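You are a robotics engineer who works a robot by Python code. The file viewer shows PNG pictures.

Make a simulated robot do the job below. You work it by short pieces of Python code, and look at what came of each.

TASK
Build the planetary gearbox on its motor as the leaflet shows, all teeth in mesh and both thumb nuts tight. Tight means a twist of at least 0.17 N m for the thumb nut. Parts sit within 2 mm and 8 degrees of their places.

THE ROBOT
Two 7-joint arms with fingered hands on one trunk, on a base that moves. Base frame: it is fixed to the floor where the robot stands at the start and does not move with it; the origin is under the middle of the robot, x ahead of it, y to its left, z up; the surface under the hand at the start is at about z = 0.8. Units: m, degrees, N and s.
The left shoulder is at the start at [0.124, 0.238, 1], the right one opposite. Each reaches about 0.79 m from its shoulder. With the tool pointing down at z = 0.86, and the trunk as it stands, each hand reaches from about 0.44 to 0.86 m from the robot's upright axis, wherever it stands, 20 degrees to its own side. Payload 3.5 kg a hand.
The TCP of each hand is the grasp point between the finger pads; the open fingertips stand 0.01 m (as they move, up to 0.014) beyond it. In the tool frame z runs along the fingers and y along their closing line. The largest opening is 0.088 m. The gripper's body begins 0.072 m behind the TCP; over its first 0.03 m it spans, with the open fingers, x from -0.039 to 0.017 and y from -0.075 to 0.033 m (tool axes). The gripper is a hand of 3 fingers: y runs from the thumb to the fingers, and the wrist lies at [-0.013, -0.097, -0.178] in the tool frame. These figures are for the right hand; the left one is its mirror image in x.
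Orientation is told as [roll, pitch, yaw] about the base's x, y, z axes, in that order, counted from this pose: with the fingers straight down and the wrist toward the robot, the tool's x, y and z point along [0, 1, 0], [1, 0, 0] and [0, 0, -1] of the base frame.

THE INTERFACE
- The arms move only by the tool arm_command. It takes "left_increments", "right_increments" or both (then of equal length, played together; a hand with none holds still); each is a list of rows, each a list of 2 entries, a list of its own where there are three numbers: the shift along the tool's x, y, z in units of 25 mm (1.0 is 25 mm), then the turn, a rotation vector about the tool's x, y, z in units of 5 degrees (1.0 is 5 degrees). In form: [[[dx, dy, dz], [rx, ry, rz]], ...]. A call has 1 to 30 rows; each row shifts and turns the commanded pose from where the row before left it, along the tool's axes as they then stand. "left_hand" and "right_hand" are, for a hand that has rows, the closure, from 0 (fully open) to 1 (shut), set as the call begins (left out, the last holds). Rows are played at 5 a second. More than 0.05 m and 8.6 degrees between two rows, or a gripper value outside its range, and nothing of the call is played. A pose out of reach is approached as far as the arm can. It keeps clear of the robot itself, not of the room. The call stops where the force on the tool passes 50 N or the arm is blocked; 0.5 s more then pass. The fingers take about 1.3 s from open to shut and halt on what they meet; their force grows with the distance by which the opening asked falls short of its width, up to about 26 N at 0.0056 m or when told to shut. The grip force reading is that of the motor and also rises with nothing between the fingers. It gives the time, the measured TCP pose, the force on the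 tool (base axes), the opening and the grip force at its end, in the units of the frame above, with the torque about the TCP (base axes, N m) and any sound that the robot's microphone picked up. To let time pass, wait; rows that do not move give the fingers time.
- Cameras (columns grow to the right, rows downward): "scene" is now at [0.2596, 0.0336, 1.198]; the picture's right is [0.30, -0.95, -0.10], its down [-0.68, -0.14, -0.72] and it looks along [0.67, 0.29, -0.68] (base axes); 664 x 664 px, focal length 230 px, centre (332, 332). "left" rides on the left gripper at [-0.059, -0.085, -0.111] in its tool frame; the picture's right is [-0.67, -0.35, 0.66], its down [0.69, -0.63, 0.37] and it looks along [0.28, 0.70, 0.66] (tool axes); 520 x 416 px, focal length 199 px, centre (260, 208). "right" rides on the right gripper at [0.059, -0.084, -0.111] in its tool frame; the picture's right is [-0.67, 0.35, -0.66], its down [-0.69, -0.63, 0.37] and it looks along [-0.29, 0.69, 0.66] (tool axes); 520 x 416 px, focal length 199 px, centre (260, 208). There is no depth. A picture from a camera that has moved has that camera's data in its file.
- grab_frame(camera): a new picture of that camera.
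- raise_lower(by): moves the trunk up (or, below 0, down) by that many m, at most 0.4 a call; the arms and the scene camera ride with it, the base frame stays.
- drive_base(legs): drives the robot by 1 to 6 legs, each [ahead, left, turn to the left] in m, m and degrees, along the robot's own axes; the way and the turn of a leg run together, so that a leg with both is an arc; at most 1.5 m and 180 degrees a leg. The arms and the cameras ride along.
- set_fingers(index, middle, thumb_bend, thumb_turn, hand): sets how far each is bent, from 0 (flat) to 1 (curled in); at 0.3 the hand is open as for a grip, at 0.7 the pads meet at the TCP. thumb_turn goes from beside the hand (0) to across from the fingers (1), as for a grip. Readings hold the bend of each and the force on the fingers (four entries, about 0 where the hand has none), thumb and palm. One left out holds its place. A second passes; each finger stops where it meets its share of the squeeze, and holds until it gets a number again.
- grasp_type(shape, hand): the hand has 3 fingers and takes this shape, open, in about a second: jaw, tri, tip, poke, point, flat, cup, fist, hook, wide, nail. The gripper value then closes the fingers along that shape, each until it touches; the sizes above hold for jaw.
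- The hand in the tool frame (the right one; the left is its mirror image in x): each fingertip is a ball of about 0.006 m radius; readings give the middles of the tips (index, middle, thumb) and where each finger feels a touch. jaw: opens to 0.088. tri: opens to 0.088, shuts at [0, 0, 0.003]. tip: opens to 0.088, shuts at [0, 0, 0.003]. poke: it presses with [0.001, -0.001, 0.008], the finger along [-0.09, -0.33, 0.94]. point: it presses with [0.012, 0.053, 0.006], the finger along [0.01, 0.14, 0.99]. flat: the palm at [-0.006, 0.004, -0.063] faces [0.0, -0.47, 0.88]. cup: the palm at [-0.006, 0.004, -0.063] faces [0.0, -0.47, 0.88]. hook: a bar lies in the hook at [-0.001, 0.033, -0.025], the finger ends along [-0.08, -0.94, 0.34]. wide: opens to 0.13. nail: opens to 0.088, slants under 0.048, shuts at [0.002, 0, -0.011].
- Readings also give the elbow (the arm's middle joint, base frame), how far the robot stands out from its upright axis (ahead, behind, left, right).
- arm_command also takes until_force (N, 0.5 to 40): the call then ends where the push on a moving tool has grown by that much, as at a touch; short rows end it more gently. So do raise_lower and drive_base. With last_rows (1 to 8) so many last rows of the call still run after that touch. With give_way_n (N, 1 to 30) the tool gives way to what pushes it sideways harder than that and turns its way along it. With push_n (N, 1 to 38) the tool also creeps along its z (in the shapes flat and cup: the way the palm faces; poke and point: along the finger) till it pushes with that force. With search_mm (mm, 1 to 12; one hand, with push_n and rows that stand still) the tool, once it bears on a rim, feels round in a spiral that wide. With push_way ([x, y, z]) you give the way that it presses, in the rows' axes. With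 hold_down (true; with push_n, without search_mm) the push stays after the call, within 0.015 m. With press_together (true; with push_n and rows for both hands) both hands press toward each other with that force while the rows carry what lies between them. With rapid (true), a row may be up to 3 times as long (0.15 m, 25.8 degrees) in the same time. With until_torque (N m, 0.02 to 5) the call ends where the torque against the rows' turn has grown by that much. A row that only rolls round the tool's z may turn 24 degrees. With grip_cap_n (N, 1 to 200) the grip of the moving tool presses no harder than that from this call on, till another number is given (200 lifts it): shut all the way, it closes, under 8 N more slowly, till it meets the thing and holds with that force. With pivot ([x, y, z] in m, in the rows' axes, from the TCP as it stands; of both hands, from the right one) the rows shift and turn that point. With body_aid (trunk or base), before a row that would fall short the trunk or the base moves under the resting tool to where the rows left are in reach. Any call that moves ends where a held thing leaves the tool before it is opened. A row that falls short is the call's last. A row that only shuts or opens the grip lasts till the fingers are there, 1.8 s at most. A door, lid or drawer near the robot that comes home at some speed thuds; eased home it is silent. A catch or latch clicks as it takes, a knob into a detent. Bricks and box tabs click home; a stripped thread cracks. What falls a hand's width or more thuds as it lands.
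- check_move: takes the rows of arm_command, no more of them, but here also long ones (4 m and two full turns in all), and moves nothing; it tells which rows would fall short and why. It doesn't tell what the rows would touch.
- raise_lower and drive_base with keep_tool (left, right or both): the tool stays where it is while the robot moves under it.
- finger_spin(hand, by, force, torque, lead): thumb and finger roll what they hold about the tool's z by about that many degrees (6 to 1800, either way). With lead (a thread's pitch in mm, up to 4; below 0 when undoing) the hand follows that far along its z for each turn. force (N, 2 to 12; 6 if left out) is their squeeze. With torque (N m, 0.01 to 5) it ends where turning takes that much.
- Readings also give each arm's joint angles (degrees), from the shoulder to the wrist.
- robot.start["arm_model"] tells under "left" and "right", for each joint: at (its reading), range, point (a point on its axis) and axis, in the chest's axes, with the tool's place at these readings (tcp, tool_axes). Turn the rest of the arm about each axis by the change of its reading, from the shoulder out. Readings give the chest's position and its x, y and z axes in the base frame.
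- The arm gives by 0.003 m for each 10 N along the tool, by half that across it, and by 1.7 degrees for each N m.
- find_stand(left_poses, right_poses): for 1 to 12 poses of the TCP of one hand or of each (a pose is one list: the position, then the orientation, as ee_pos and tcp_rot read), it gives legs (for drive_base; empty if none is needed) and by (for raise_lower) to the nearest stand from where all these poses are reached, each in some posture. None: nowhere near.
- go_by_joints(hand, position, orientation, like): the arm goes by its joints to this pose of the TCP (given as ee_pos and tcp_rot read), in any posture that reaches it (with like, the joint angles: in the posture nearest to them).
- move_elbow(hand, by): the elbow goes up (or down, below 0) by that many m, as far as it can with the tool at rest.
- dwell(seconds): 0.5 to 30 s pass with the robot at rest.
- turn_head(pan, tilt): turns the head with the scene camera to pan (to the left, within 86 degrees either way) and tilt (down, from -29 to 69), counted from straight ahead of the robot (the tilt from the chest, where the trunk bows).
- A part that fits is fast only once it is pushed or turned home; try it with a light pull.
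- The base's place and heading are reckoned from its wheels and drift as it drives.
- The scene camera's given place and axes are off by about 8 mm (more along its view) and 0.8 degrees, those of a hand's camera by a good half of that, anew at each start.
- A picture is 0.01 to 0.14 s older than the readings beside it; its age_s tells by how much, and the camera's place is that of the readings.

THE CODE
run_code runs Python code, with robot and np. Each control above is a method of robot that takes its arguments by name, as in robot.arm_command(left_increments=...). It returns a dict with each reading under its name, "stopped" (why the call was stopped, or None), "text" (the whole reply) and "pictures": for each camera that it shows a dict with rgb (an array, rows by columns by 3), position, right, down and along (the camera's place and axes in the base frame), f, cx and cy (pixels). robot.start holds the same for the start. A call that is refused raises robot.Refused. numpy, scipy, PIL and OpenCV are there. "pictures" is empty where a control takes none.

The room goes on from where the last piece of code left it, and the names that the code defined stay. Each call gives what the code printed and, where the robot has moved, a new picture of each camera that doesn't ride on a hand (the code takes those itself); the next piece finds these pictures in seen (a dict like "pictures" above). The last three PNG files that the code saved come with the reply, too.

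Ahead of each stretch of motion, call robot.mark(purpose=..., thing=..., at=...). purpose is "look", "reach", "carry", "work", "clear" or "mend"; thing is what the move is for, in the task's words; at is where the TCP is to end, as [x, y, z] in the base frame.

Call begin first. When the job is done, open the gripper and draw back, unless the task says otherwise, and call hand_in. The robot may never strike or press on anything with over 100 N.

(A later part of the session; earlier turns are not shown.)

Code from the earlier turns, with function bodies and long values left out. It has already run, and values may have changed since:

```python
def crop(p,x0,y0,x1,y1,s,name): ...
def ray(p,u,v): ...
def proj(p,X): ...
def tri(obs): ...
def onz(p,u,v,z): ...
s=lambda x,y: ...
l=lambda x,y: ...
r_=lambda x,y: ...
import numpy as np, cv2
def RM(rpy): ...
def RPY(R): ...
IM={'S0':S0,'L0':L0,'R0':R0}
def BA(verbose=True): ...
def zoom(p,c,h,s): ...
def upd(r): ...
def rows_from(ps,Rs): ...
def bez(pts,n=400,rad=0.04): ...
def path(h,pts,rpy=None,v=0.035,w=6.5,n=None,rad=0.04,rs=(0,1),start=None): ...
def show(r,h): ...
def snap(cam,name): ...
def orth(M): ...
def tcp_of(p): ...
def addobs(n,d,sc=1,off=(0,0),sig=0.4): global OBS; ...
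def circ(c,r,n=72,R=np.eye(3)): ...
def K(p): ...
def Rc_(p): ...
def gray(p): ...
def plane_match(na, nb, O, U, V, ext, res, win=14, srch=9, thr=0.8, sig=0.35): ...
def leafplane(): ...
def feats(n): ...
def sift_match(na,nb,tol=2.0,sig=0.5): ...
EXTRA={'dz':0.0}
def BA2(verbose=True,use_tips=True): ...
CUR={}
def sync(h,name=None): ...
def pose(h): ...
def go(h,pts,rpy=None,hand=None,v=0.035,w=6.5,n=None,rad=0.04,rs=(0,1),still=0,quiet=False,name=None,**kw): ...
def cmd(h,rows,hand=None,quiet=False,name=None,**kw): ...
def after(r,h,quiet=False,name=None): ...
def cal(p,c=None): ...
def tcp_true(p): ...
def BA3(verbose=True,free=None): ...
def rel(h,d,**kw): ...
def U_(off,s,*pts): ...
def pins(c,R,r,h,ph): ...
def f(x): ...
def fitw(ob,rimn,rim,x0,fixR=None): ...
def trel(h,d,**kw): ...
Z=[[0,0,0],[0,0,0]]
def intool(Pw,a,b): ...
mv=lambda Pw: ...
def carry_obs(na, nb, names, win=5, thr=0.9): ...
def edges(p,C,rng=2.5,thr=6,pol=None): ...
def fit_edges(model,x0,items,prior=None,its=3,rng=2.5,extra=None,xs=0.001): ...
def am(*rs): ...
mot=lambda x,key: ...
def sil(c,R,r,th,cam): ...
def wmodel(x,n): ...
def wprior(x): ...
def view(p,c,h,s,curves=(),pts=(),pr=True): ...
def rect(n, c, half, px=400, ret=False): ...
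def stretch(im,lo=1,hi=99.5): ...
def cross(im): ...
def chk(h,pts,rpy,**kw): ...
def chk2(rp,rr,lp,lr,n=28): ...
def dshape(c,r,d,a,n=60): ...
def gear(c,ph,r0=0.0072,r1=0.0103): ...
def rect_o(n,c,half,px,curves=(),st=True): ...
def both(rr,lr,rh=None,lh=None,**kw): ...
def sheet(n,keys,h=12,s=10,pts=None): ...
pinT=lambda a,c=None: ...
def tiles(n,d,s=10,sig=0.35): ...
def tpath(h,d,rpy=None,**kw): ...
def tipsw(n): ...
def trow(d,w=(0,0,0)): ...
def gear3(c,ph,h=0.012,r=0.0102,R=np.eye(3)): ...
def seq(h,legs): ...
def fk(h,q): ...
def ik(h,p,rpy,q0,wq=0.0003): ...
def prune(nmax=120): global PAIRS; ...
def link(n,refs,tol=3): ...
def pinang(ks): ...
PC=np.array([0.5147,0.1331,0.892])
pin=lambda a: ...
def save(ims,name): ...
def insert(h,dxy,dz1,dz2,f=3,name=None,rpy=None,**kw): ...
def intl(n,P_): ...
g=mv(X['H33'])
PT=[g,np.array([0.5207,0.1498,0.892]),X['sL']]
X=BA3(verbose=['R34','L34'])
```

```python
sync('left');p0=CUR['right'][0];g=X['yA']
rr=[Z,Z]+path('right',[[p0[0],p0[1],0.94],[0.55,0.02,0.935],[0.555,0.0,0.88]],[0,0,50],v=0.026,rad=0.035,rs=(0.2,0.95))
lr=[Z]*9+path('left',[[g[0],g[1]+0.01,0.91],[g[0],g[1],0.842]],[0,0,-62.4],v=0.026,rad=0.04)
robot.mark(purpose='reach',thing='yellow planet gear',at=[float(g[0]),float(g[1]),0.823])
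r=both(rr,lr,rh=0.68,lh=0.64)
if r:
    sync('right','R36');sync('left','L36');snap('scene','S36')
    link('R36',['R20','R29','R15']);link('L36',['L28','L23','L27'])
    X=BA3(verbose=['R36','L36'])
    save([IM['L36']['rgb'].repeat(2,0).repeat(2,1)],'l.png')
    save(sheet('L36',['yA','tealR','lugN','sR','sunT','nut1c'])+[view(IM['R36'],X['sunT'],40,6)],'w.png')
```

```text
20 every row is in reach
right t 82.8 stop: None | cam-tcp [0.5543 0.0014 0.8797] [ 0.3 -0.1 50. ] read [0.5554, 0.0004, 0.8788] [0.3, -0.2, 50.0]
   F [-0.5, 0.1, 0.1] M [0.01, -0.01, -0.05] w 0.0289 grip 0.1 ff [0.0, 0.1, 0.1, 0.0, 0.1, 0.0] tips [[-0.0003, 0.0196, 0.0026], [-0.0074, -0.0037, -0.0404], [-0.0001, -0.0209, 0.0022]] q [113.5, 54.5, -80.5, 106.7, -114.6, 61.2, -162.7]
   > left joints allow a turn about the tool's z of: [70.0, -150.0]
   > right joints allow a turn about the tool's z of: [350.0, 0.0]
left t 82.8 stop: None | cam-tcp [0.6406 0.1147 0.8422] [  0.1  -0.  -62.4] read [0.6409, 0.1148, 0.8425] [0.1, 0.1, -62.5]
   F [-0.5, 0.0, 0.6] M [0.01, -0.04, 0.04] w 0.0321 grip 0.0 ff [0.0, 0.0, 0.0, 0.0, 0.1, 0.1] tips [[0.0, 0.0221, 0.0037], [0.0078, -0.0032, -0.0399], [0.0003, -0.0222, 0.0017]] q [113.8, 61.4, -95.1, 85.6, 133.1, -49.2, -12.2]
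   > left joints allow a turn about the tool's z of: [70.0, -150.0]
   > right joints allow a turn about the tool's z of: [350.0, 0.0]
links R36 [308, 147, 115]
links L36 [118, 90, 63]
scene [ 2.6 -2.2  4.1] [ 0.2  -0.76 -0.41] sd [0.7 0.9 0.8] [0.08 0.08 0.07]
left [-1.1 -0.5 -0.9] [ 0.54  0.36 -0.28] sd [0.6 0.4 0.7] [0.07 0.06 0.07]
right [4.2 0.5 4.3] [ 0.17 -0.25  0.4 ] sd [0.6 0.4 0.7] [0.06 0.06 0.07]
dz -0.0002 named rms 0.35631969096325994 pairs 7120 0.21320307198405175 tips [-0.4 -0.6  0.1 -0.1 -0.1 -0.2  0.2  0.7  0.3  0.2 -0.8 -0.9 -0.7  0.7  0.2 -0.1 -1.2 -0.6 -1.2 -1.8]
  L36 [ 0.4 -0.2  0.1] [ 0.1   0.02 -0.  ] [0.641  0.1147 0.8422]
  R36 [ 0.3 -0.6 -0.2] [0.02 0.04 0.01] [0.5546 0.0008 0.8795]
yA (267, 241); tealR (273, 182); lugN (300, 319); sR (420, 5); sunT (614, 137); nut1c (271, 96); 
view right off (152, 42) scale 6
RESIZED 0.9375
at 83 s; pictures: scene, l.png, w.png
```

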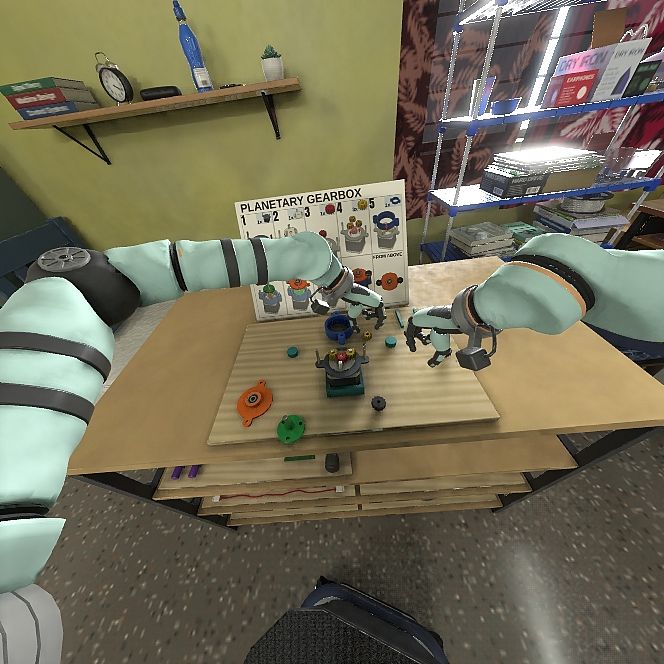

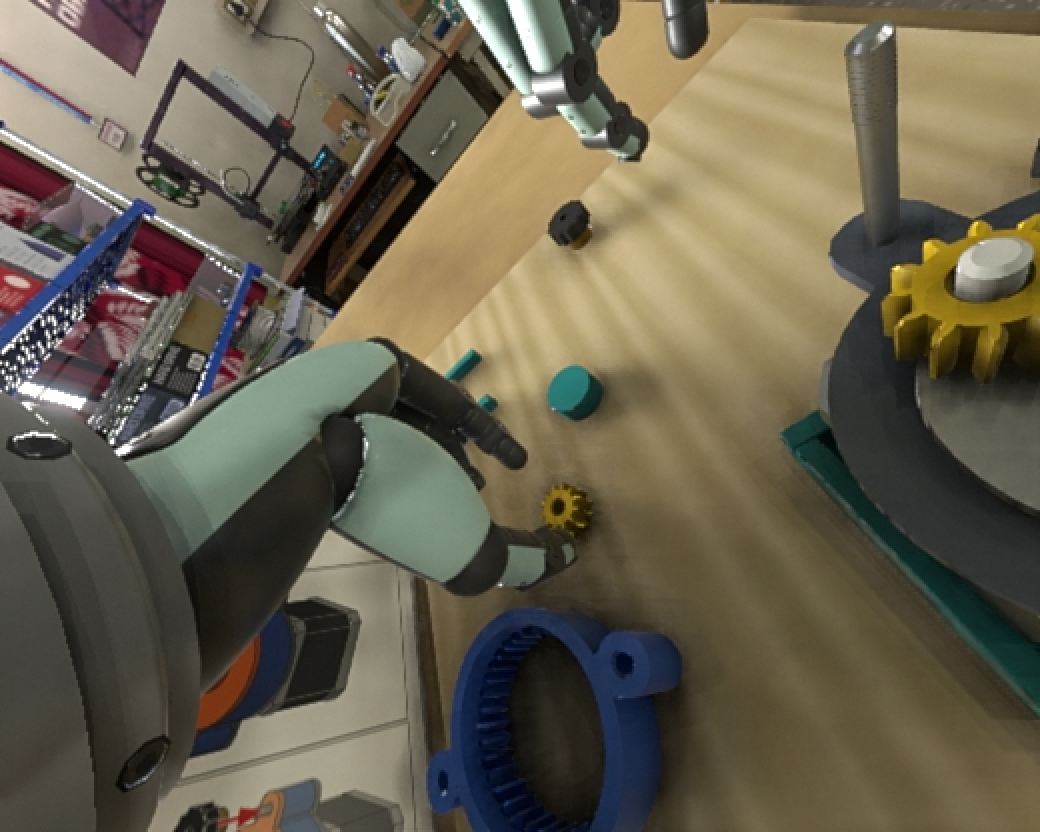

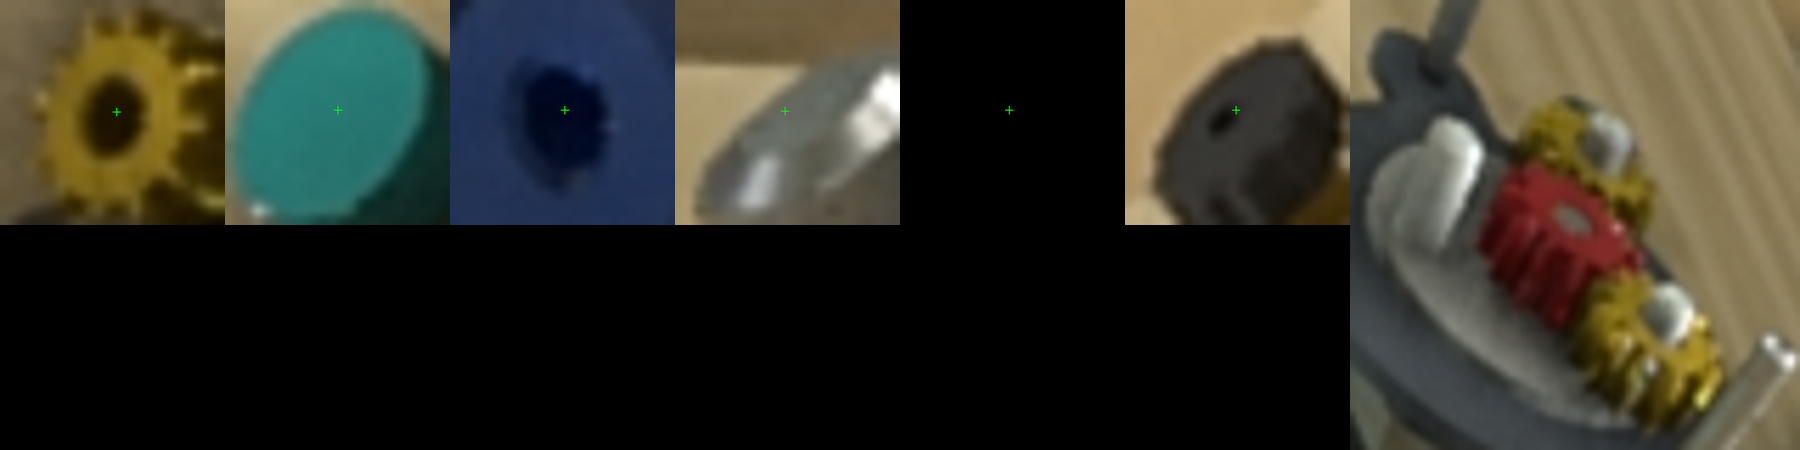

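```python
tiles('L36',{'yA':((267,241),(113,116)),'lugN':((300,319),(109,119)),'nut1c':((271,96),(98,120))},s=9.375)
addobs('L36',{'lugF':(443,781),'sR':(870,38)},2,sig=0.6)
X=BA3(verbose=['L36'])
d=intl('L36',X['yA']);print(X['yA'],d)
r=cmd('left',tpath('left',d+[0,0.0003,0.0015],[0,0,-62.4],n=4),name='L37')
link('L37',['L36']);X=BA3(verbose=['L37']);d=intl('L37',X['yA']);print(d)
save([view(IM['L37'],X['yA'],35,10,[gear(X['yA'],12.6)],[X['yA']]+tipsw('L37')),rect_o('L37',X['yA'],0.013,500,[gear(X['yA'],12.6)])],'w.png')
```

```text
scene [ 2.6 -2.2  4.3] [ 0.2  -0.76 -0.41] sd [0.7 0.9 0.8] [0.08 0.08 0.07]
left [-1.2 -0.6 -0.8] [ 0.54  0.36 -0.29] sd [0.6 0.4 0.7] [0.07 0.05 0.07]
right [4.2 0.5 4.4] [ 0.16 -0.25  0.4 ] sd [0.6 0.4 0.7] [0.06 0.06 0.07]
dz -0.0002 named rms 0.367053916743697 pairs 7120 0.21329038729910646 tips [-0.4 -0.6  0.1 -0.1 -0.1 -0.2  0.2  0.7  0.3  0.3 -0.8 -0.9 -0.7  0.7  0.3 -0.1 -1.2 -0.5 -1.2 -1.7]
  L36 [ 0.4 -0.6  0.3] [0.09 0.05 0.01] [0.6408 0.1144 0.8424]
[0.6409 0.1144 0.8242] [0.     0.0001 0.0181]
left t 84.0 stop: None | cam-tcp [0.6411 0.1145 0.8215] [  0.1   0.1 -62.3] read [0.6415, 0.1148, 0.8213] [0.1, 0.1, -62.5]
   F [0.5, 0.2, 0.2] M [-0.01, 0.0, 0.0] w 0.0321 grip 0.1 ff [0.4, 0.0, 0.1, 0.0, 0.1, 0.1] tips [[0.0, 0.0221, 0.0037], [0.0078, -0.0032, -0.0399], [0.0003, -0.0222, 0.0017]] q [111.4, 60.5, -95.1, 85.3, 131.2, -47.0, -13.1]
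   > left_touch: [[-0.0018, 0.0238, 0.0098], -, -]
   > left joints allow a turn about the tool's z of: [70.0, -20.0]
links L37 [397]
scene [ 2.6 -2.2  4.2] [ 0.2  -0.77 -0.4 ] sd [0.7 0.9 0.8] [0.08 0.08 0.07]
left [-1.1 -0.6 -0.8] [ 0.54  0.35 -0.28] sd [0.6 0.4 0.7] [0.07 0.05 0.07]
right [4.2 0.5 4.4] [ 0.16 -0.25  0.41] sd [0.6 0.4 0.7] [0.06 0.06 0.07]
dz -0.0002 named rms 0.3657318079054632 pairs 7240 0.21630302072638133 tips [-0.3 -0.5  0.2 -0.1 -0.1 -0.2  0.2  0.7  0.3  0.3 -0.8 -0.9 -0.7  0.7  0.3 -0.1 -1.2 -0.5 -1.1 -1.6]
  L37 [-0.3 -0.   0. ] [-0.11 -0.27 -0.11] [0.6413 0.114  0.822 ]
[-0.0001 -0.0004 -0.0022]
view left off (229, 213) scale 10
at 84 s; pictures: scene, w.png
```

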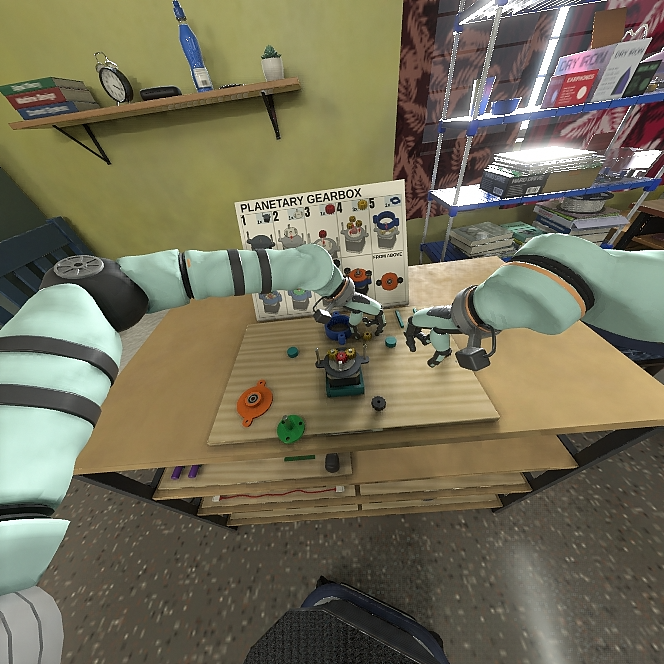

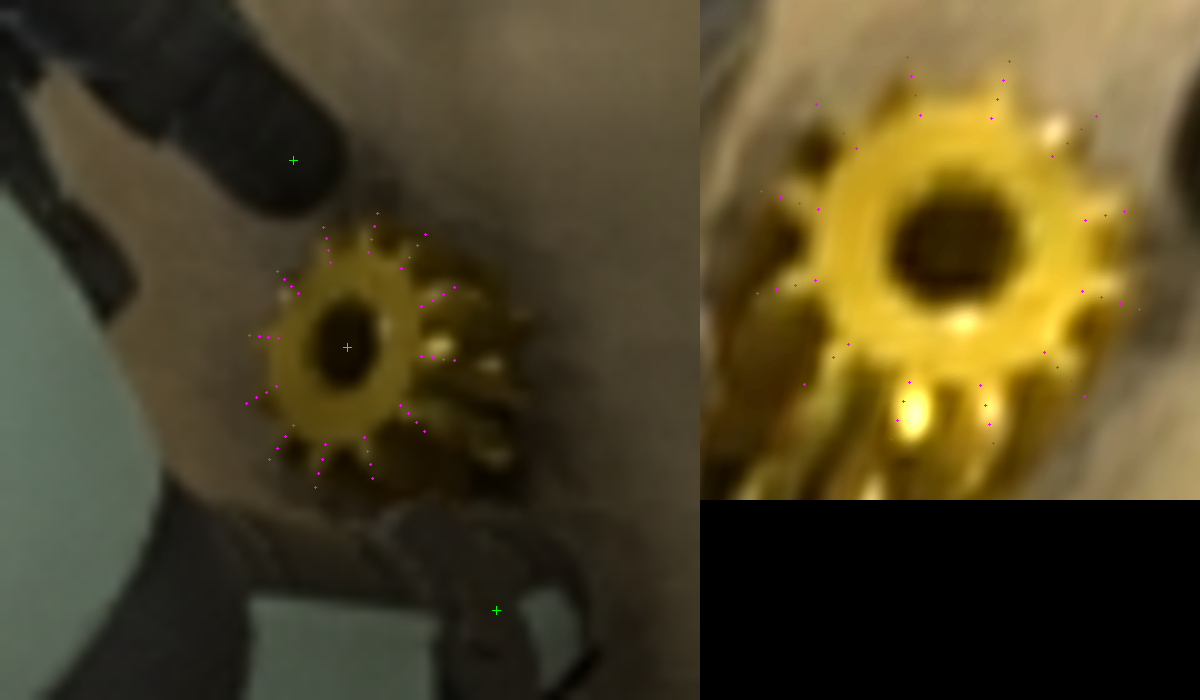

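```python
r=cmd('left',[trow([0,0,-0.0009])]+[Z]*6,hand=1.0,grip_cap_n=7)
if min(r['left_finger forces'][0],r['left_finger forces'][4])>3:
    p0=CUR['left'][0];yaw=-65
    tg=np.r_[pin(-168.5)[:2],0.909]-RM([0,0,yaw])@np.array([0,-0.001,0])
    rows=path('left',[[p0[0],p0[1],0.925],[tg[0],tg[1],0.93],tg],[0,0,yaw],v=0.024,rad=0.03,rs=(0.2,0.9))
    c=robot.check_move(left_increments=rows)['text'].split('\n')[0];print(len(rows),c)
    if c.startswith('every row'):
        robot.mark(purpose='carry',thing='yellow planet gear',at=[float(tg[0]),float(tg[1]),0.886])
        r=cmd('left',rows,name='L38');sync('right','R38')
        link('L38',['L23','L24','L27']);link('R38',['R20','R29'])
        X=BA3(verbose=['R38','L38'])
        pt_,Rt=tcp_true(IM['L38']);g=pt_+Rt@[0,-0.001,-0.0014]
        PT=[g,pin(-168.5),pin(71.5),pin(-48.5),X['sunT'],X['sL'],X['sR']]
        save([view(IM['L38'],g-[0,0,0.015],44,10,[gear(g,10)],PT),view(IM['R38'],g-[-0.01,0,0.015],44,10,[gear(g,10)],PT)],'w.png')
```

```text
left t 86.3 stop: None | cam-tcp [0.6413 0.1135 0.8236] [  0.1   0.1 -62.4] read [0.6415, 0.1133, 0.8232] [0.1, 0.1, -62.5]
   F [0.1, -0.1, -0.3] M [-0.02, 0.0, 0.0] w 0.016 grip 6.6 ff [7.2, 0.0, 0.0, 0.1, 6.9, 0.0] tips [[0.0001, 0.0129, 0.0037], [0.0077, -0.0019, -0.0483], [-0.0007, -0.014, 0.0016]] q [111.5, 60.6, -95.1, 85.6, 131.1, -47.0, -12.8]
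   > left_mean force: [-0.15, 0.22, 0.11]
   > left_touch: [[0.0002, 0.01, 0.0028], -, [-0.0004, -0.0098, 0.0023]]
   > right_mean force: [-0.02, 0.07, 0.0]
   > left joints allow a turn about the tool's z of: [70.0, -20.0]
14 every row is in reach
left t 89.5 stop: None | cam-tcp [0.4964 0.1294 0.907 ] [ -0.1  -0.  -64.4] read [0.4959, 0.1286, 0.9082] [-0.1, -0.1, -64.4]
   F [0.0, -0.2, -0.4] M [-0.01, 0.01, 0.0] w 0.0163 grip 6.5 ff [7.6, 0.0, 0.0, 0.0, 7.2, 0.0] tips [[0.0001, 0.0129, 0.0037], [0.0077, -0.0019, -0.0483], [-0.0007, -0.014, 0.0016]] q [125.8, 82.7, -96.5, 121.5, 125.0, -50.0, 8.1]
   > left_touch: [[0.0003, 0.0095, 0.0028], -, [0.0011, -0.0101, 0.0023]]
   > left joints allow a turn about the tool's z of: [60.0, -150.0]
links L38 [217, 206, 233]
links R38 [403, 194]
scene [ 2.5 -2.2  4.3] [ 0.2  -0.76 -0.4 ] sd [0.7 0.9 0.8] [0.08 0.08 0.07]
left [-1.2 -0.6 -0.8] [ 0.55  0.36 -0.27] sd [0.6 0.4 0.7] [0.07 0.05 0.07]
right [4.2 0.4 4.5] [ 0.15 -0.24  0.41] sd [0.6 0.4 0.6] [0.06 0.06 0.07]
dz -0.0002 named rms 0.36640498766531465 pairs 7840 0.21245257538344467 tips [-0.3 -0.6  0.2 -0.1 -0.1 -0.2  0.2  0.7  0.3  0.3 -0.8 -0.9 -0.7  0.7  0.3 -0.1 -1.2 -0.5 -1.1 -1.6]
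  L38 [ 0.2 -0.3  0.3] [-0.04  0.03 -0.11] [0.4964 0.1288 0.9073]
  R38 [ 0.1  0.2 -1.2] [ 0.05 -0.02 -0.1 ] [0.554  0.0015 0.8789]
view left off (233, 209) scale 10
view right off (142, 28) scale 10
at 90 s; pictures: scene, w.png
```

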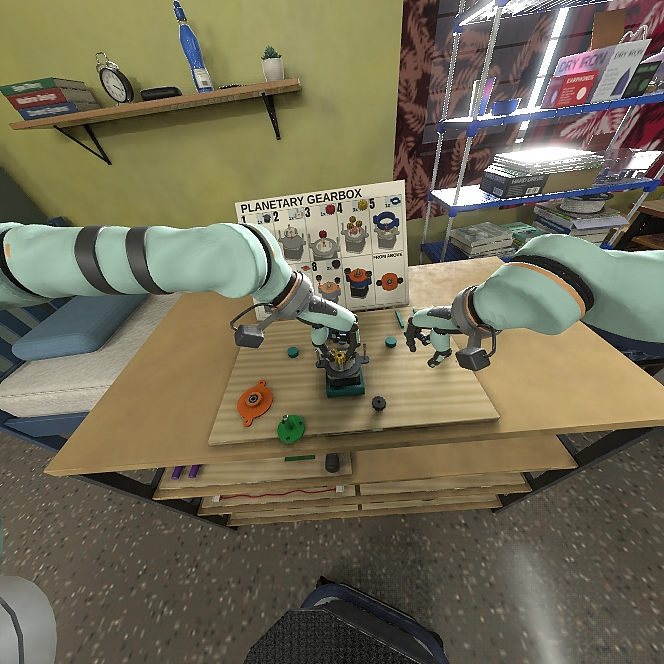

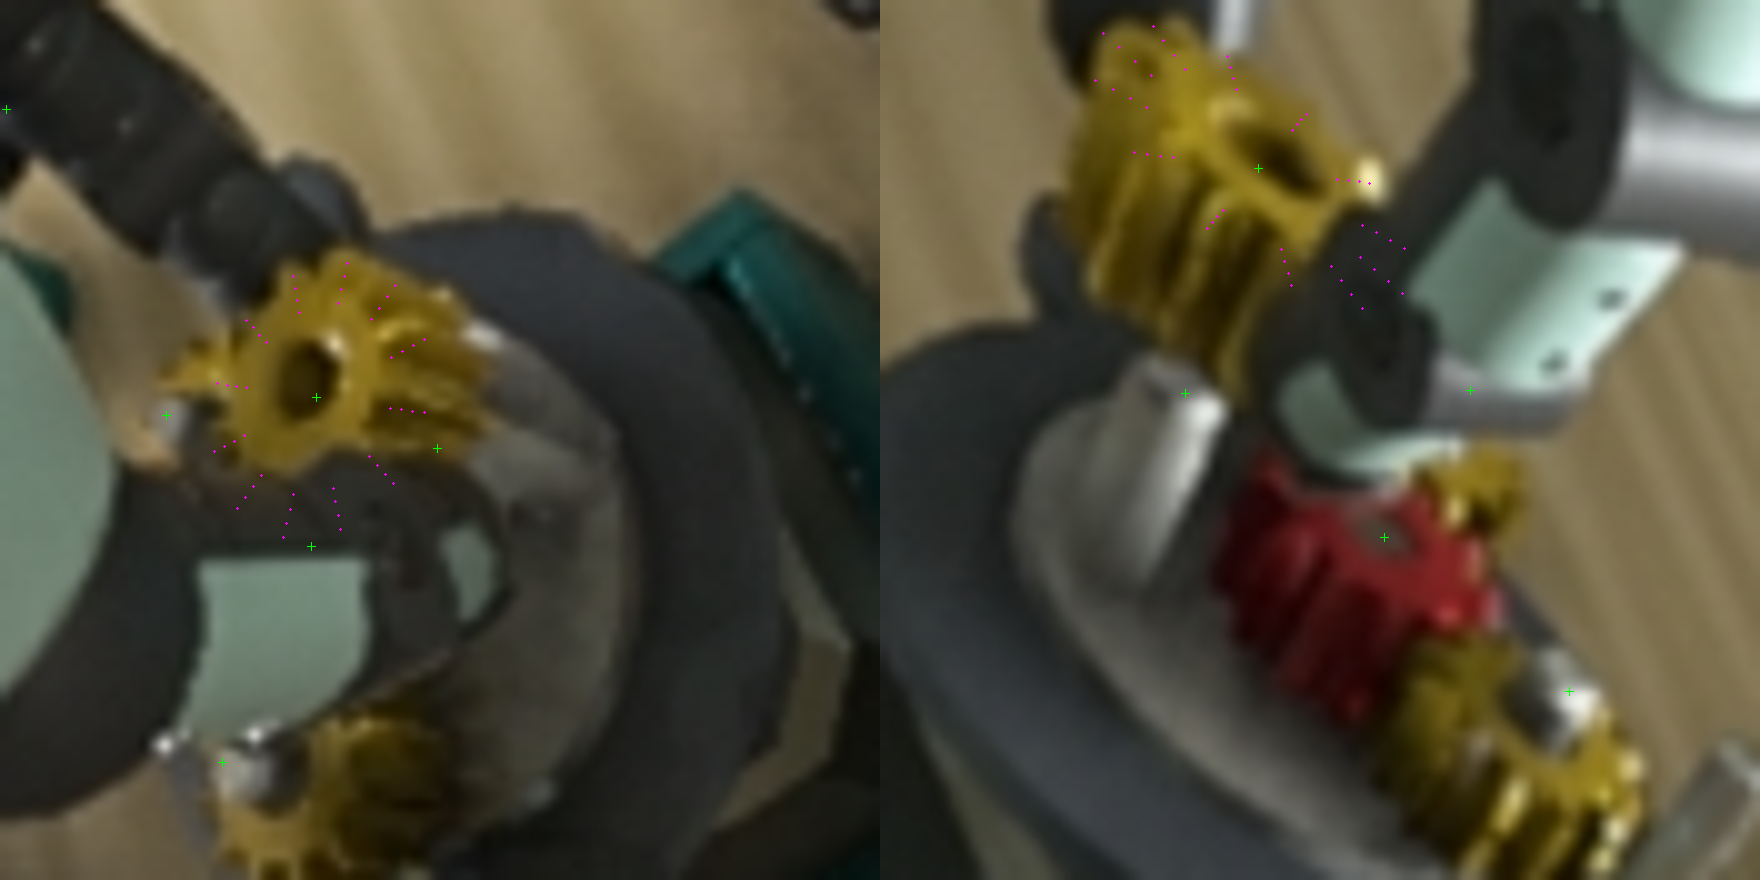

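```python
addobs('R38',{'H38':(394,163),'sunT':(507,535),'s2':(688,688),'s3':(302,388)},10,(142,28),0.3)
addobs('L38',{'H38':(307,380),'s1':(236,770)},10,(233,209),0.3)
addobs('L36',{'s2':(996,257)},2,sig=0.7)
addobs('R36',{'s1':((1611-1350)/0.9375,135/0.9375),'s2':((1674-1350)/0.9375,308/0.9375),'s3':((1457-1350)/0.9375,140/0.9375),'sunT':((1576-1350)/0.9375,219/0.9375)},6,(152,42),0.4)
X=BA3(verbose=['R38','L38','R36']);g=X['H38']
print(g,intl('L38',g),X['s1'],X['s2'],[(a,b,np.round(c,1)) for a,b,c in EXTRA['res'] if a in('L38','R38','R36')])
p3=onz(cal(IM['R38']),142+30.2,28+38.8,0.892);print(p3,np.degrees(np.arctan2(*(p3-PC)[1::-1])),np.hypot(*(p3-PC)[:2]),[np.degrees(np.arctan2(*(X[k]-PC)[1::-1])) for k in('s1','s2')])
save([rect_o('L38',g,0.013,450,[gear(g,10),circ(g,0.004,24)]),rect_o('R36',X['sunT'],0.03,700,[gear(X['sunT'],-62),gear(np.r_[X['s1'][:2],0.8876],10),gear(np.r_[X['s2'][:2],0.8876],10)]),view(IM['R38'],g-[0,0,0.012],30,10,[gear3(g,10),circ(p3,0.0025,16),circ(p3-[0,0,0.016],0.003,16)])],'w.png')
```

```text
scene [ 2.5 -2.2  4.3] [ 0.2  -0.76 -0.41] sd [0.7 0.9 0.8] [0.08 0.08 0.07]
left [-1.2 -0.6 -0.8] [ 0.55  0.36 -0.28] sd [0.6 0.4 0.7] [0.07 0.05 0.07]
right [4.1 0.4 4.5] [ 0.15 -0.24  0.41] sd [0.6 0.4 0.6] [0.06 0.06 0.07]
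dz -0.0002 named rms 0.3618152785709671 pairs 7840 0.21246709806398667 tips [-0.3 -0.6  0.2 -0.1 -0.1 -0.2  0.2  0.7  0.3  0.3 -0.8 -0.9 -0.7  0.7  0.3 -0.1 -1.1 -0.5 -1.1 -1.6]
  L38 [ 0.3 -0.2  0.3] [-0.04  0.03 -0.11] [0.4966 0.1289 0.9073]
  R36 [ 0.3 -0.7 -0. ] [0.01 0.05 0.  ] [0.5545 0.0008 0.8796]
  R38 [-0.1  0.1 -1.4] [ 0.06 -0.03 -0.1 ] [0.5538 0.0014 0.8787]
[0.4962 0.1288 0.9097] [-0.0004 -0.     -0.0024] [0.5194 0.151  0.8915] [0.5267 0.1203 0.8915] [('R38', 'H38', array([-0.2,  0. ])), ('R38', 'sunT', array([ 0. , -0.1])), ('R38', 's2', array([-0.,  0.])), ('R38', 's3', array([0. , 0.1])), ('L38', 'H38', array([-0.1,  0. ])), ('L38', 's1', array([ 0.1, -0. ])), ('R36', 's1', array([ 0.4, -0.1])), ('R36', 's2', array([ 0. , -0.1])), ('R36', 's3', array([-0. , -0.1])), ('R36', 'sunT', array([-0.5,  0.4]))]
[0.4966 0.1295 0.892 ] -168.7710962159419 0.01842552498833377 [np.float64(75.32689604280682), np.float64(-46.88488455639572)]
view right off (145, 30) scale 10
at 90 s; pictures: w.png
```

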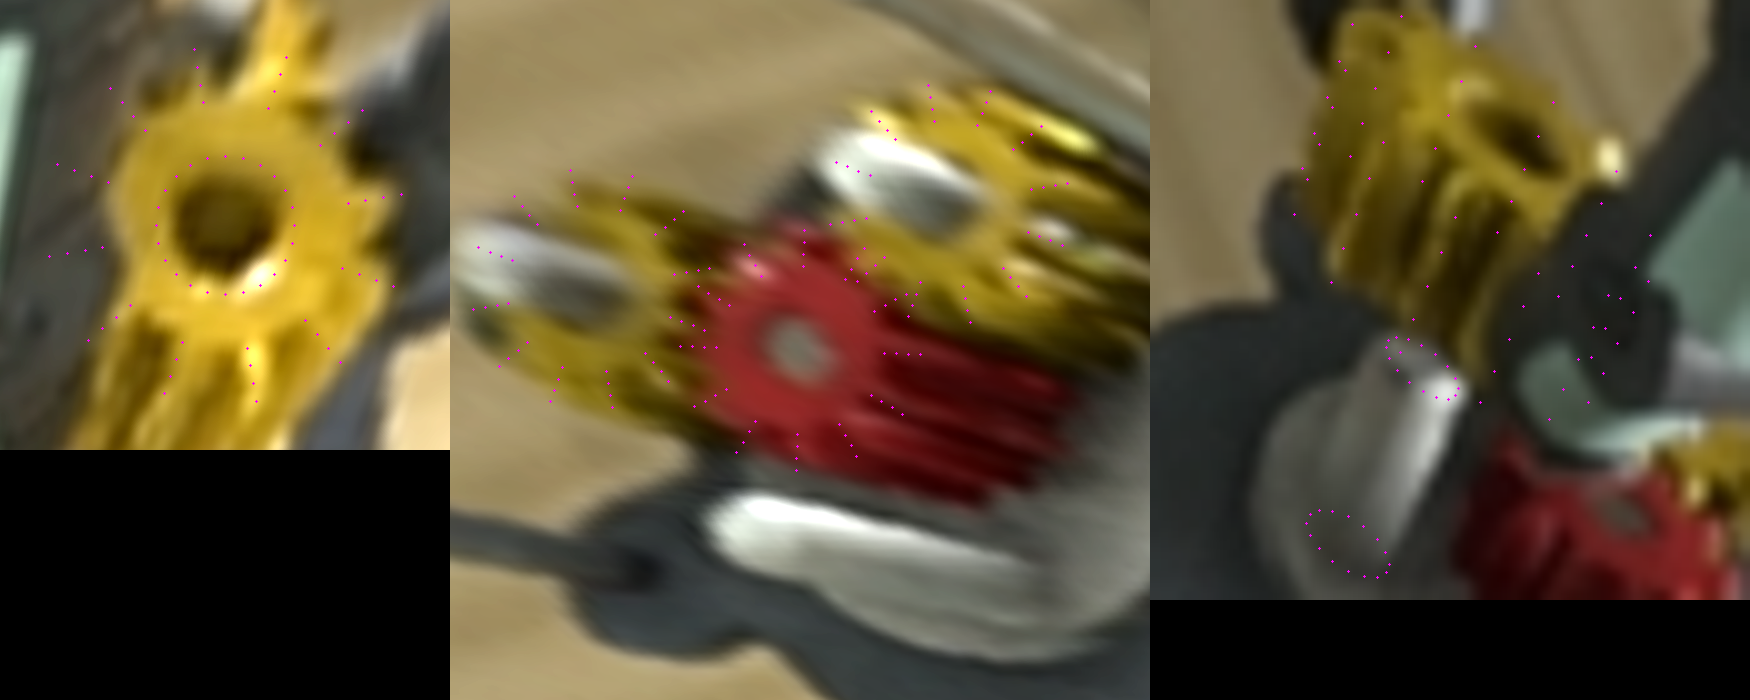

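```python
r=insert('left',(0.0004,0.0006),0.003,0.0185,name='L39',rpy=[0,0,-62.5]);sync('right','R39')
save([view(IM['L39'],X['q3'],40,11),view(IM['R39'],X['sunT'],44,10)],'w.png')
```

```text
left t 92.0 stop: None | cam-tcp [0.4962 0.1293 0.8879] [  0.2  -0.3 -62.8] read [0.4962, 0.1293, 0.8869] [0.3, -0.2, -62.8]
   F [0.1, 0.5, 0.0] M [-0.02, -0.02, 0.0] w 0.0108 grip 6.4 ff [7.1, 0.1, 0.0, 0.0, 5.0, 0.0] tips [[-0.0018, 0.0077, 0.0032], [0.0077, -0.0019, -0.0483], [-0.0003, -0.0098, 0.002]] q [123.9, 82.4, -97.9, 123.1, 118.4, -46.4, 11.5]
   > left_touch: [[-0.0006, 0.0089, 0.0047], -, [-0.0002, -0.0097, 0.0018]]
   > left joints allow a turn about the tool's z of: [70.0, -150.0]
view left off (221, 207) scale 11
view right off (149, 38) scale 10
at 92 s; pictures: scene, w.png
```

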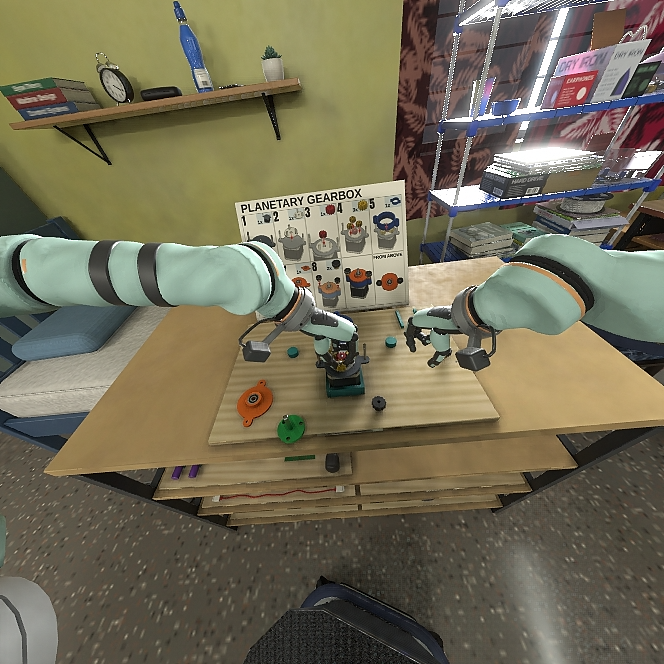

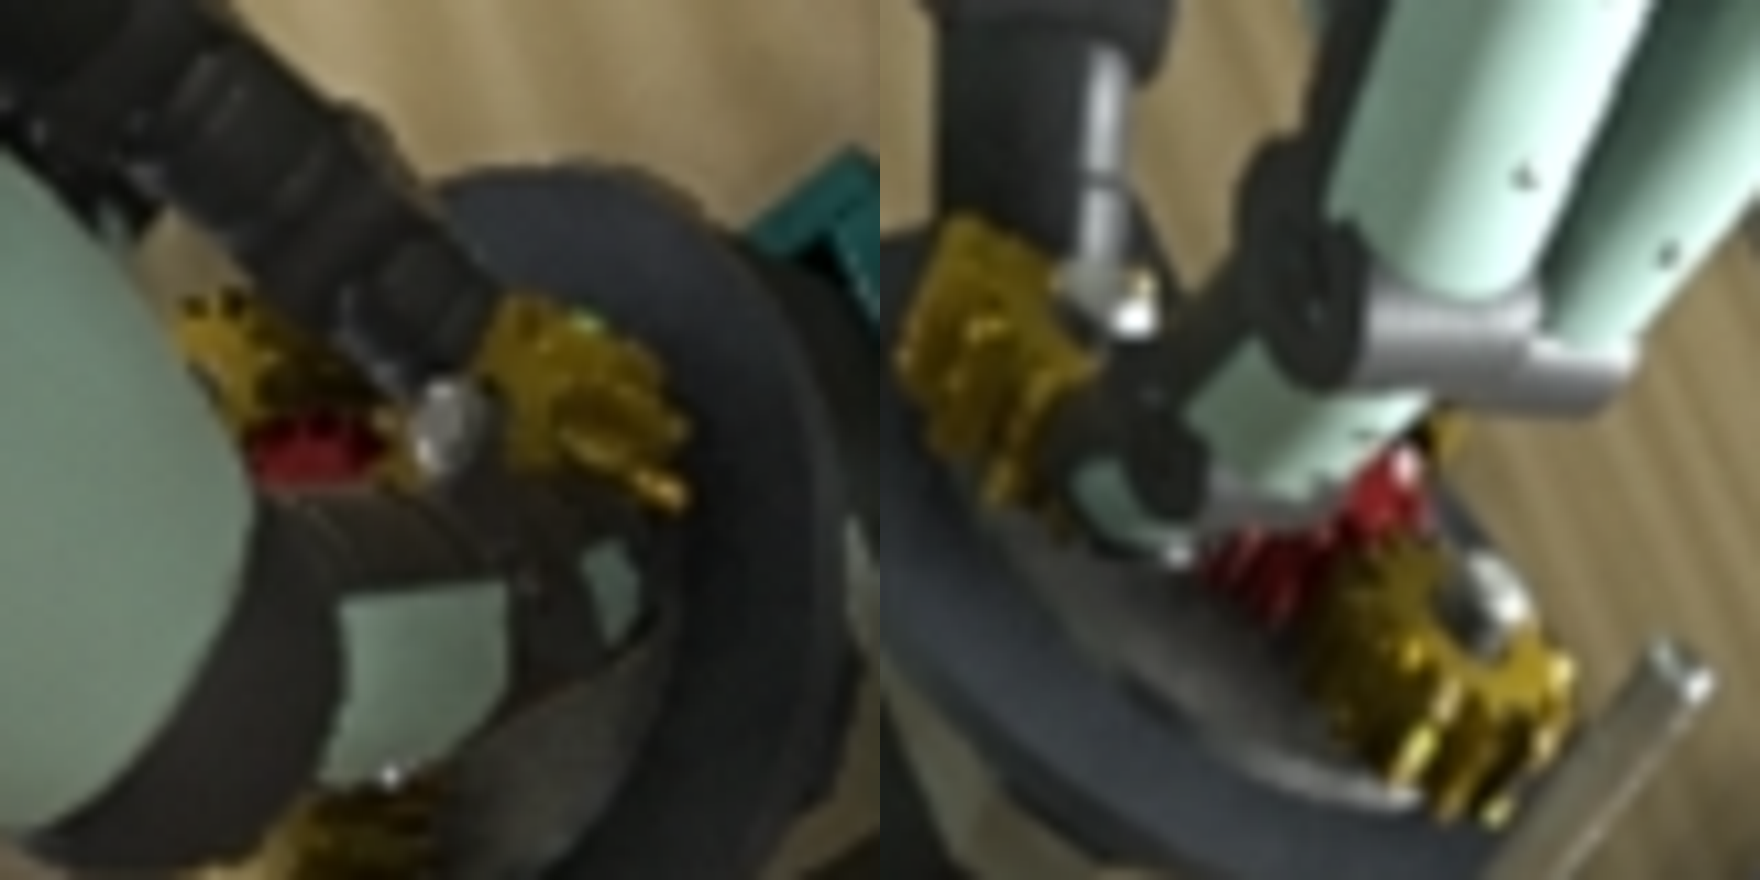

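```python
RC=(X['lugN']+X['lugF'])/2;la=np.degrees(np.arctan2(*(X['lugF']-X['lugN'])[1::-1]));print(RC,la,np.linalg.norm(X['lugF']-X['lugN']))
xr=fit_edges(mot,np.r_[RC,0.034],[('L36',0,am((-40,10),(45,100)),None),('R31',0,am((-40,10),(45,80)),None),('L23',0,am((-120,10)),None),('R19',0,am((-40,10),(45,80)),None),('S0',0,am((-50,10),(45,100)),None),('L20',0,am((-50,10),(45,90)),None)],rng=2.5,prior=lambda x:(x[:3]-RC)/0.001);print(xr)
def ringt(c,ph,r0=0.0255,r1=0.029): return np.array([np.asarray(c)+r*np.array([np.cos(np.radians(ph+10*k)),np.sin(np.radians(ph+10*k)),0]) for k in range(36) for r in np.linspace(r0,r1,3)])
c=np.r_[RC[:2],0.828]
save([rect_o(n,c,0.036,880,[ringt(c,la)]) for n in ('L37','R32')],'w.png')
save([view(IM['L37'],RC,90,5),view(IM['R32'],RC,60,7)],'w2.png')
```

```text
[0.6497 0.1852 0.8361] 26.258261603811363 0.08164692293351533
   L36 0 n 13 med -0.0 mad 0.1
   R31 0 n 18 med -0.1 mad 0.15
   L23 0 n 25 med 0.05 mad 0.1
   R19 0 n 18 med 0.1 mad 0.2
   S0 0 n 24 med 0.01 mad 0.1
   L20 0 n 21 med -0.1 mad 0.1
[0.6502 0.1854 0.8356 0.034 ]
view left off (149, 280) scale 5
view right off (138, 49) scale 7
at 92 s; pictures: w.png, w2.png
```

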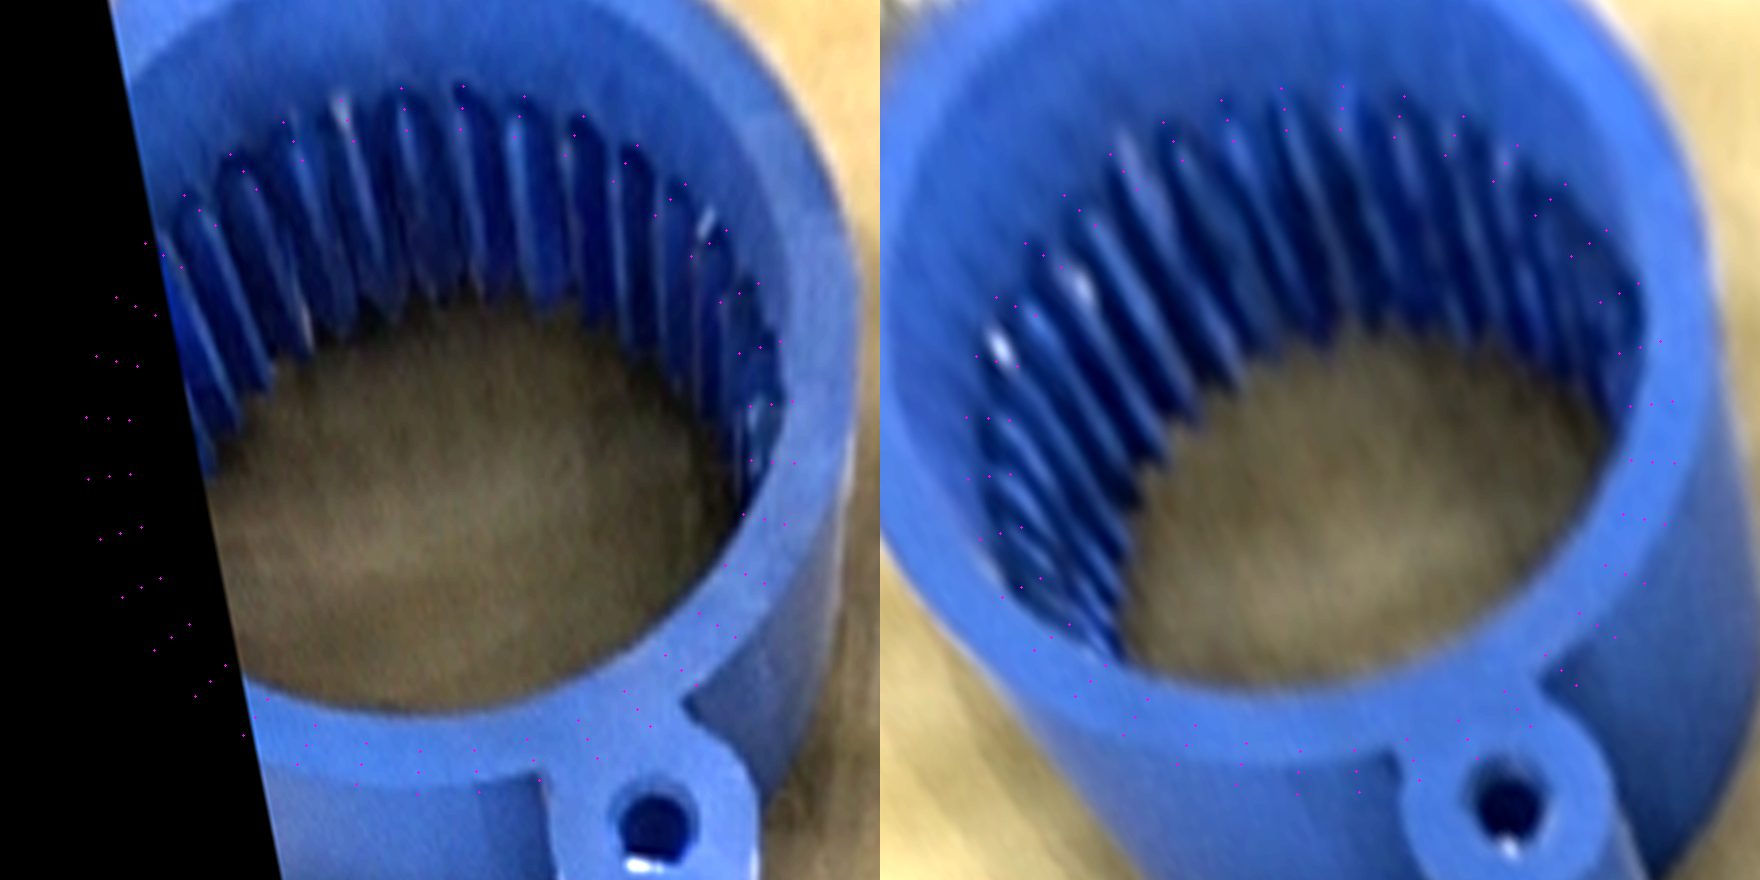

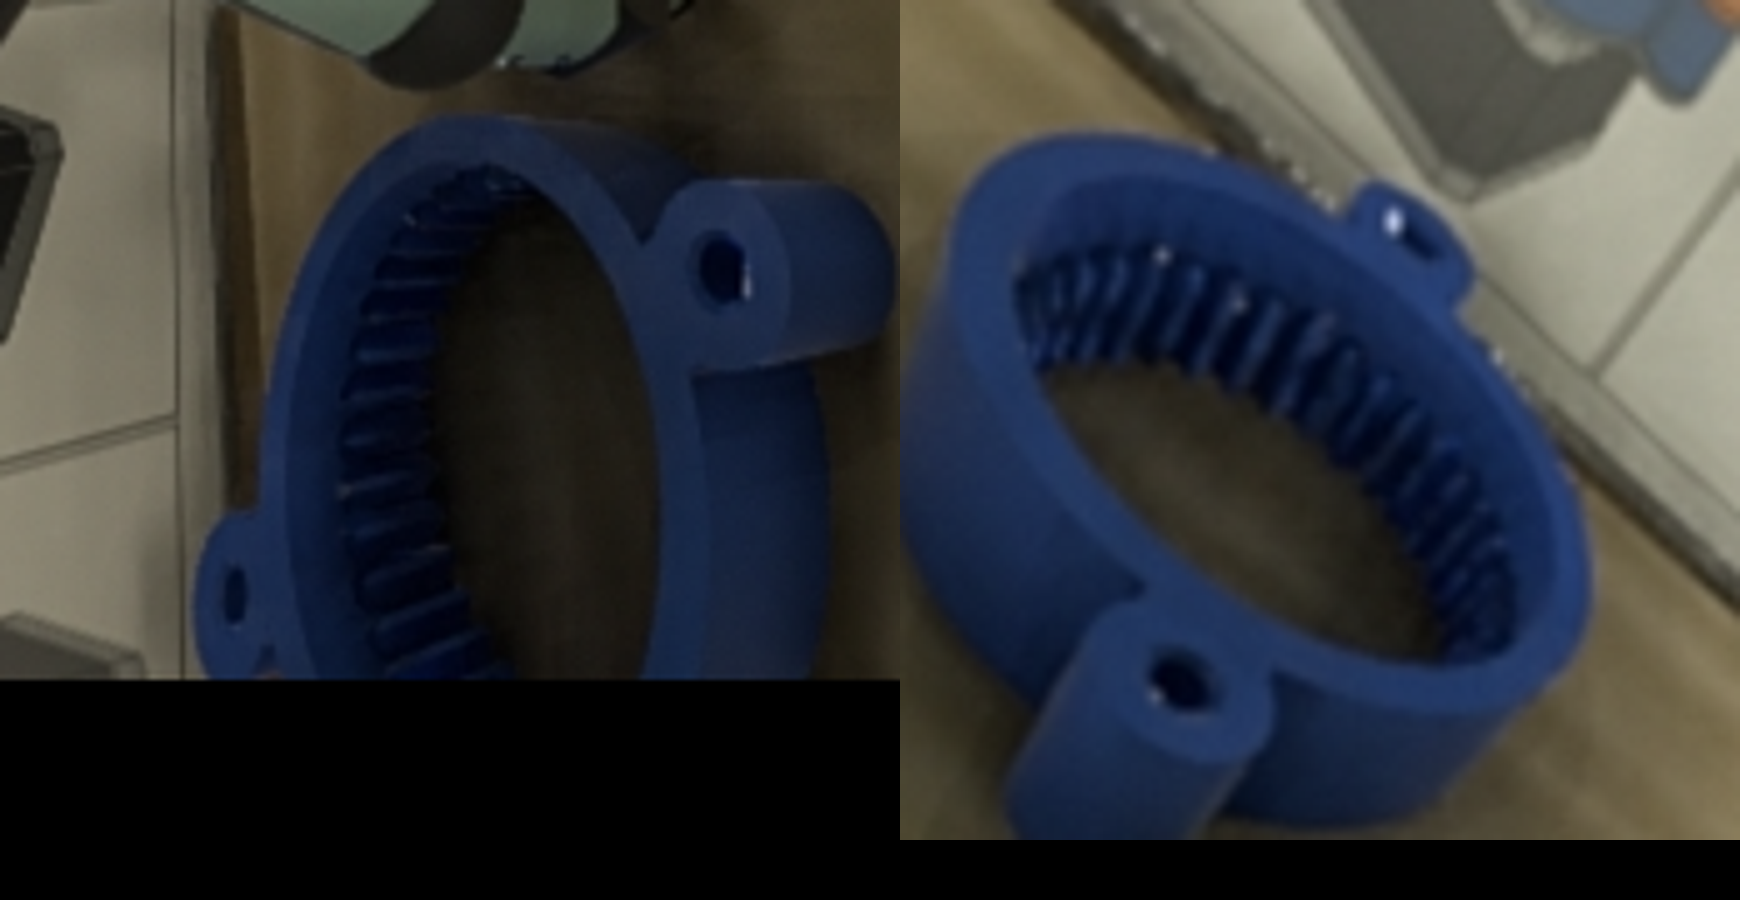

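```python
RC=np.array([0.6500,0.1853,0.836])
sync('left');p0=CUR['left'][0]
rows=[Z,Z,Z]+path('left',[[p0[0],p0[1],0.935],[RC[0],RC[1],0.935],[RC[0],RC[1],0.868]],[0,0,-72],v=0.026,rad=0.035,rs=(0.2,0.9))
c=robot.check_move(left_increments=rows)['text'].split('\n')[0];print(len(rows),c)
if c.startswith('every row'):
    robot.mark(purpose='reach',thing='blue ring gear',at=[float(RC[0]),float(RC[1]),0.83])
    r=cmd('left',rows,hand=0.68)
    r=after(robot.grasp_type(shape='jaw',hand='left'),'left',name='L40');sync('right','R40');snap('scene','S40')
    link('L40',['L28','L36','L27']);link('R40',['R20','R29'])
    X=BA3(verbose=['R40','L40'])
    save([IM['L40']['rgb'].repeat(2,0).repeat(2,1)],'l.png')
    save([view(IM['L40'],X['sunT'],56,8),view(IM['R40'],X['sunT'],44,10)],'w.png')
```

```text
17 every row is in reach
left t 96.7 stop: None | cam-tcp [0.6518 0.1847 0.8669] [ -0.2   0.  -71.9] read [0.6507, 0.1837, 0.8666] [-0.2, 0.2, -72.0]
   F [0.1, -0.2, 0.5] M [0.01, 0.0, 0.0] w 0.0253 grip 0.0 ff [0.0, 0.0, 0.0, 0.0, 0.0, 0.0] tips [[-0.0001, 0.0202, 0.0047], [0.0081, -0.0039, -0.0395], [0.0009, -0.0206, 0.0027]] q [105.0, 65.3, -80.9, 75.3, 145.5, -70.1, -27.7]
   > left joints allow a turn about the tool's z of: [50.0, -170.0]
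left t 97.6 stop: None | cam-tcp [0.6505 0.1856 0.8671] [ -0.2  -0.  -71.8] read [0.651, 0.1848, 0.8657] [-0.2, 0.2, -71.9]
   F [0.6, 0.4, 0.1] M [0.03, -0.01, 0.01] w 0.0812 grip 0.0 ff [0.0, 0.0, 0.0, 0.0, 0.0, 0.0] tips [[-0.0033, 0.0477, 0.0029], [0.0103, 0.0468, 0.0031], [0.0002, -0.049, 0.0016]] q [104.9, 65.2, -80.9, 75.2, 145.5, -70.1, -27.8]
links L40 [256, 202, 133]
links R40 [344, 185]
scene [ 2.6 -2.2  4.3] [ 0.2  -0.76 -0.4 ] sd [0.7 0.9 0.8] [0.08 0.08 0.07]
left [-1.2 -0.6 -0.7] [ 0.55  0.36 -0.28] sd [0.6 0.4 0.7] [0.06 0.05 0.06]
right [4.2 0.4 4.5] [ 0.16 -0.25  0.41] sd [0.6 0.4 0.6] [0.06 0.06 0.06]
dz -0.0002 named rms 0.3631770034966749 pairs 8440 0.21206937966879166 tips [-0.3 -0.5  0.2 -0.1 -0.1 -0.2  0.2  0.7  0.3  0.3 -0.8 -0.9 -0.7  0.7  0.3 -0.1 -1.2 -0.5 -1.1 -1.6]
  L40 [ 0.2 -0.8 -0.7] [ 0.08  0.18 -0.03] [0.6504 0.1849 0.8661]
  R40 [0.1 0.3 0.6] [-0.08  0.09  0.01] [0.5539 0.0011 0.8795]
view left off (376, -10) scale 8
view right off (148, 38) scale 10
at 98 s; pictures: scene, l.png, w.png
```

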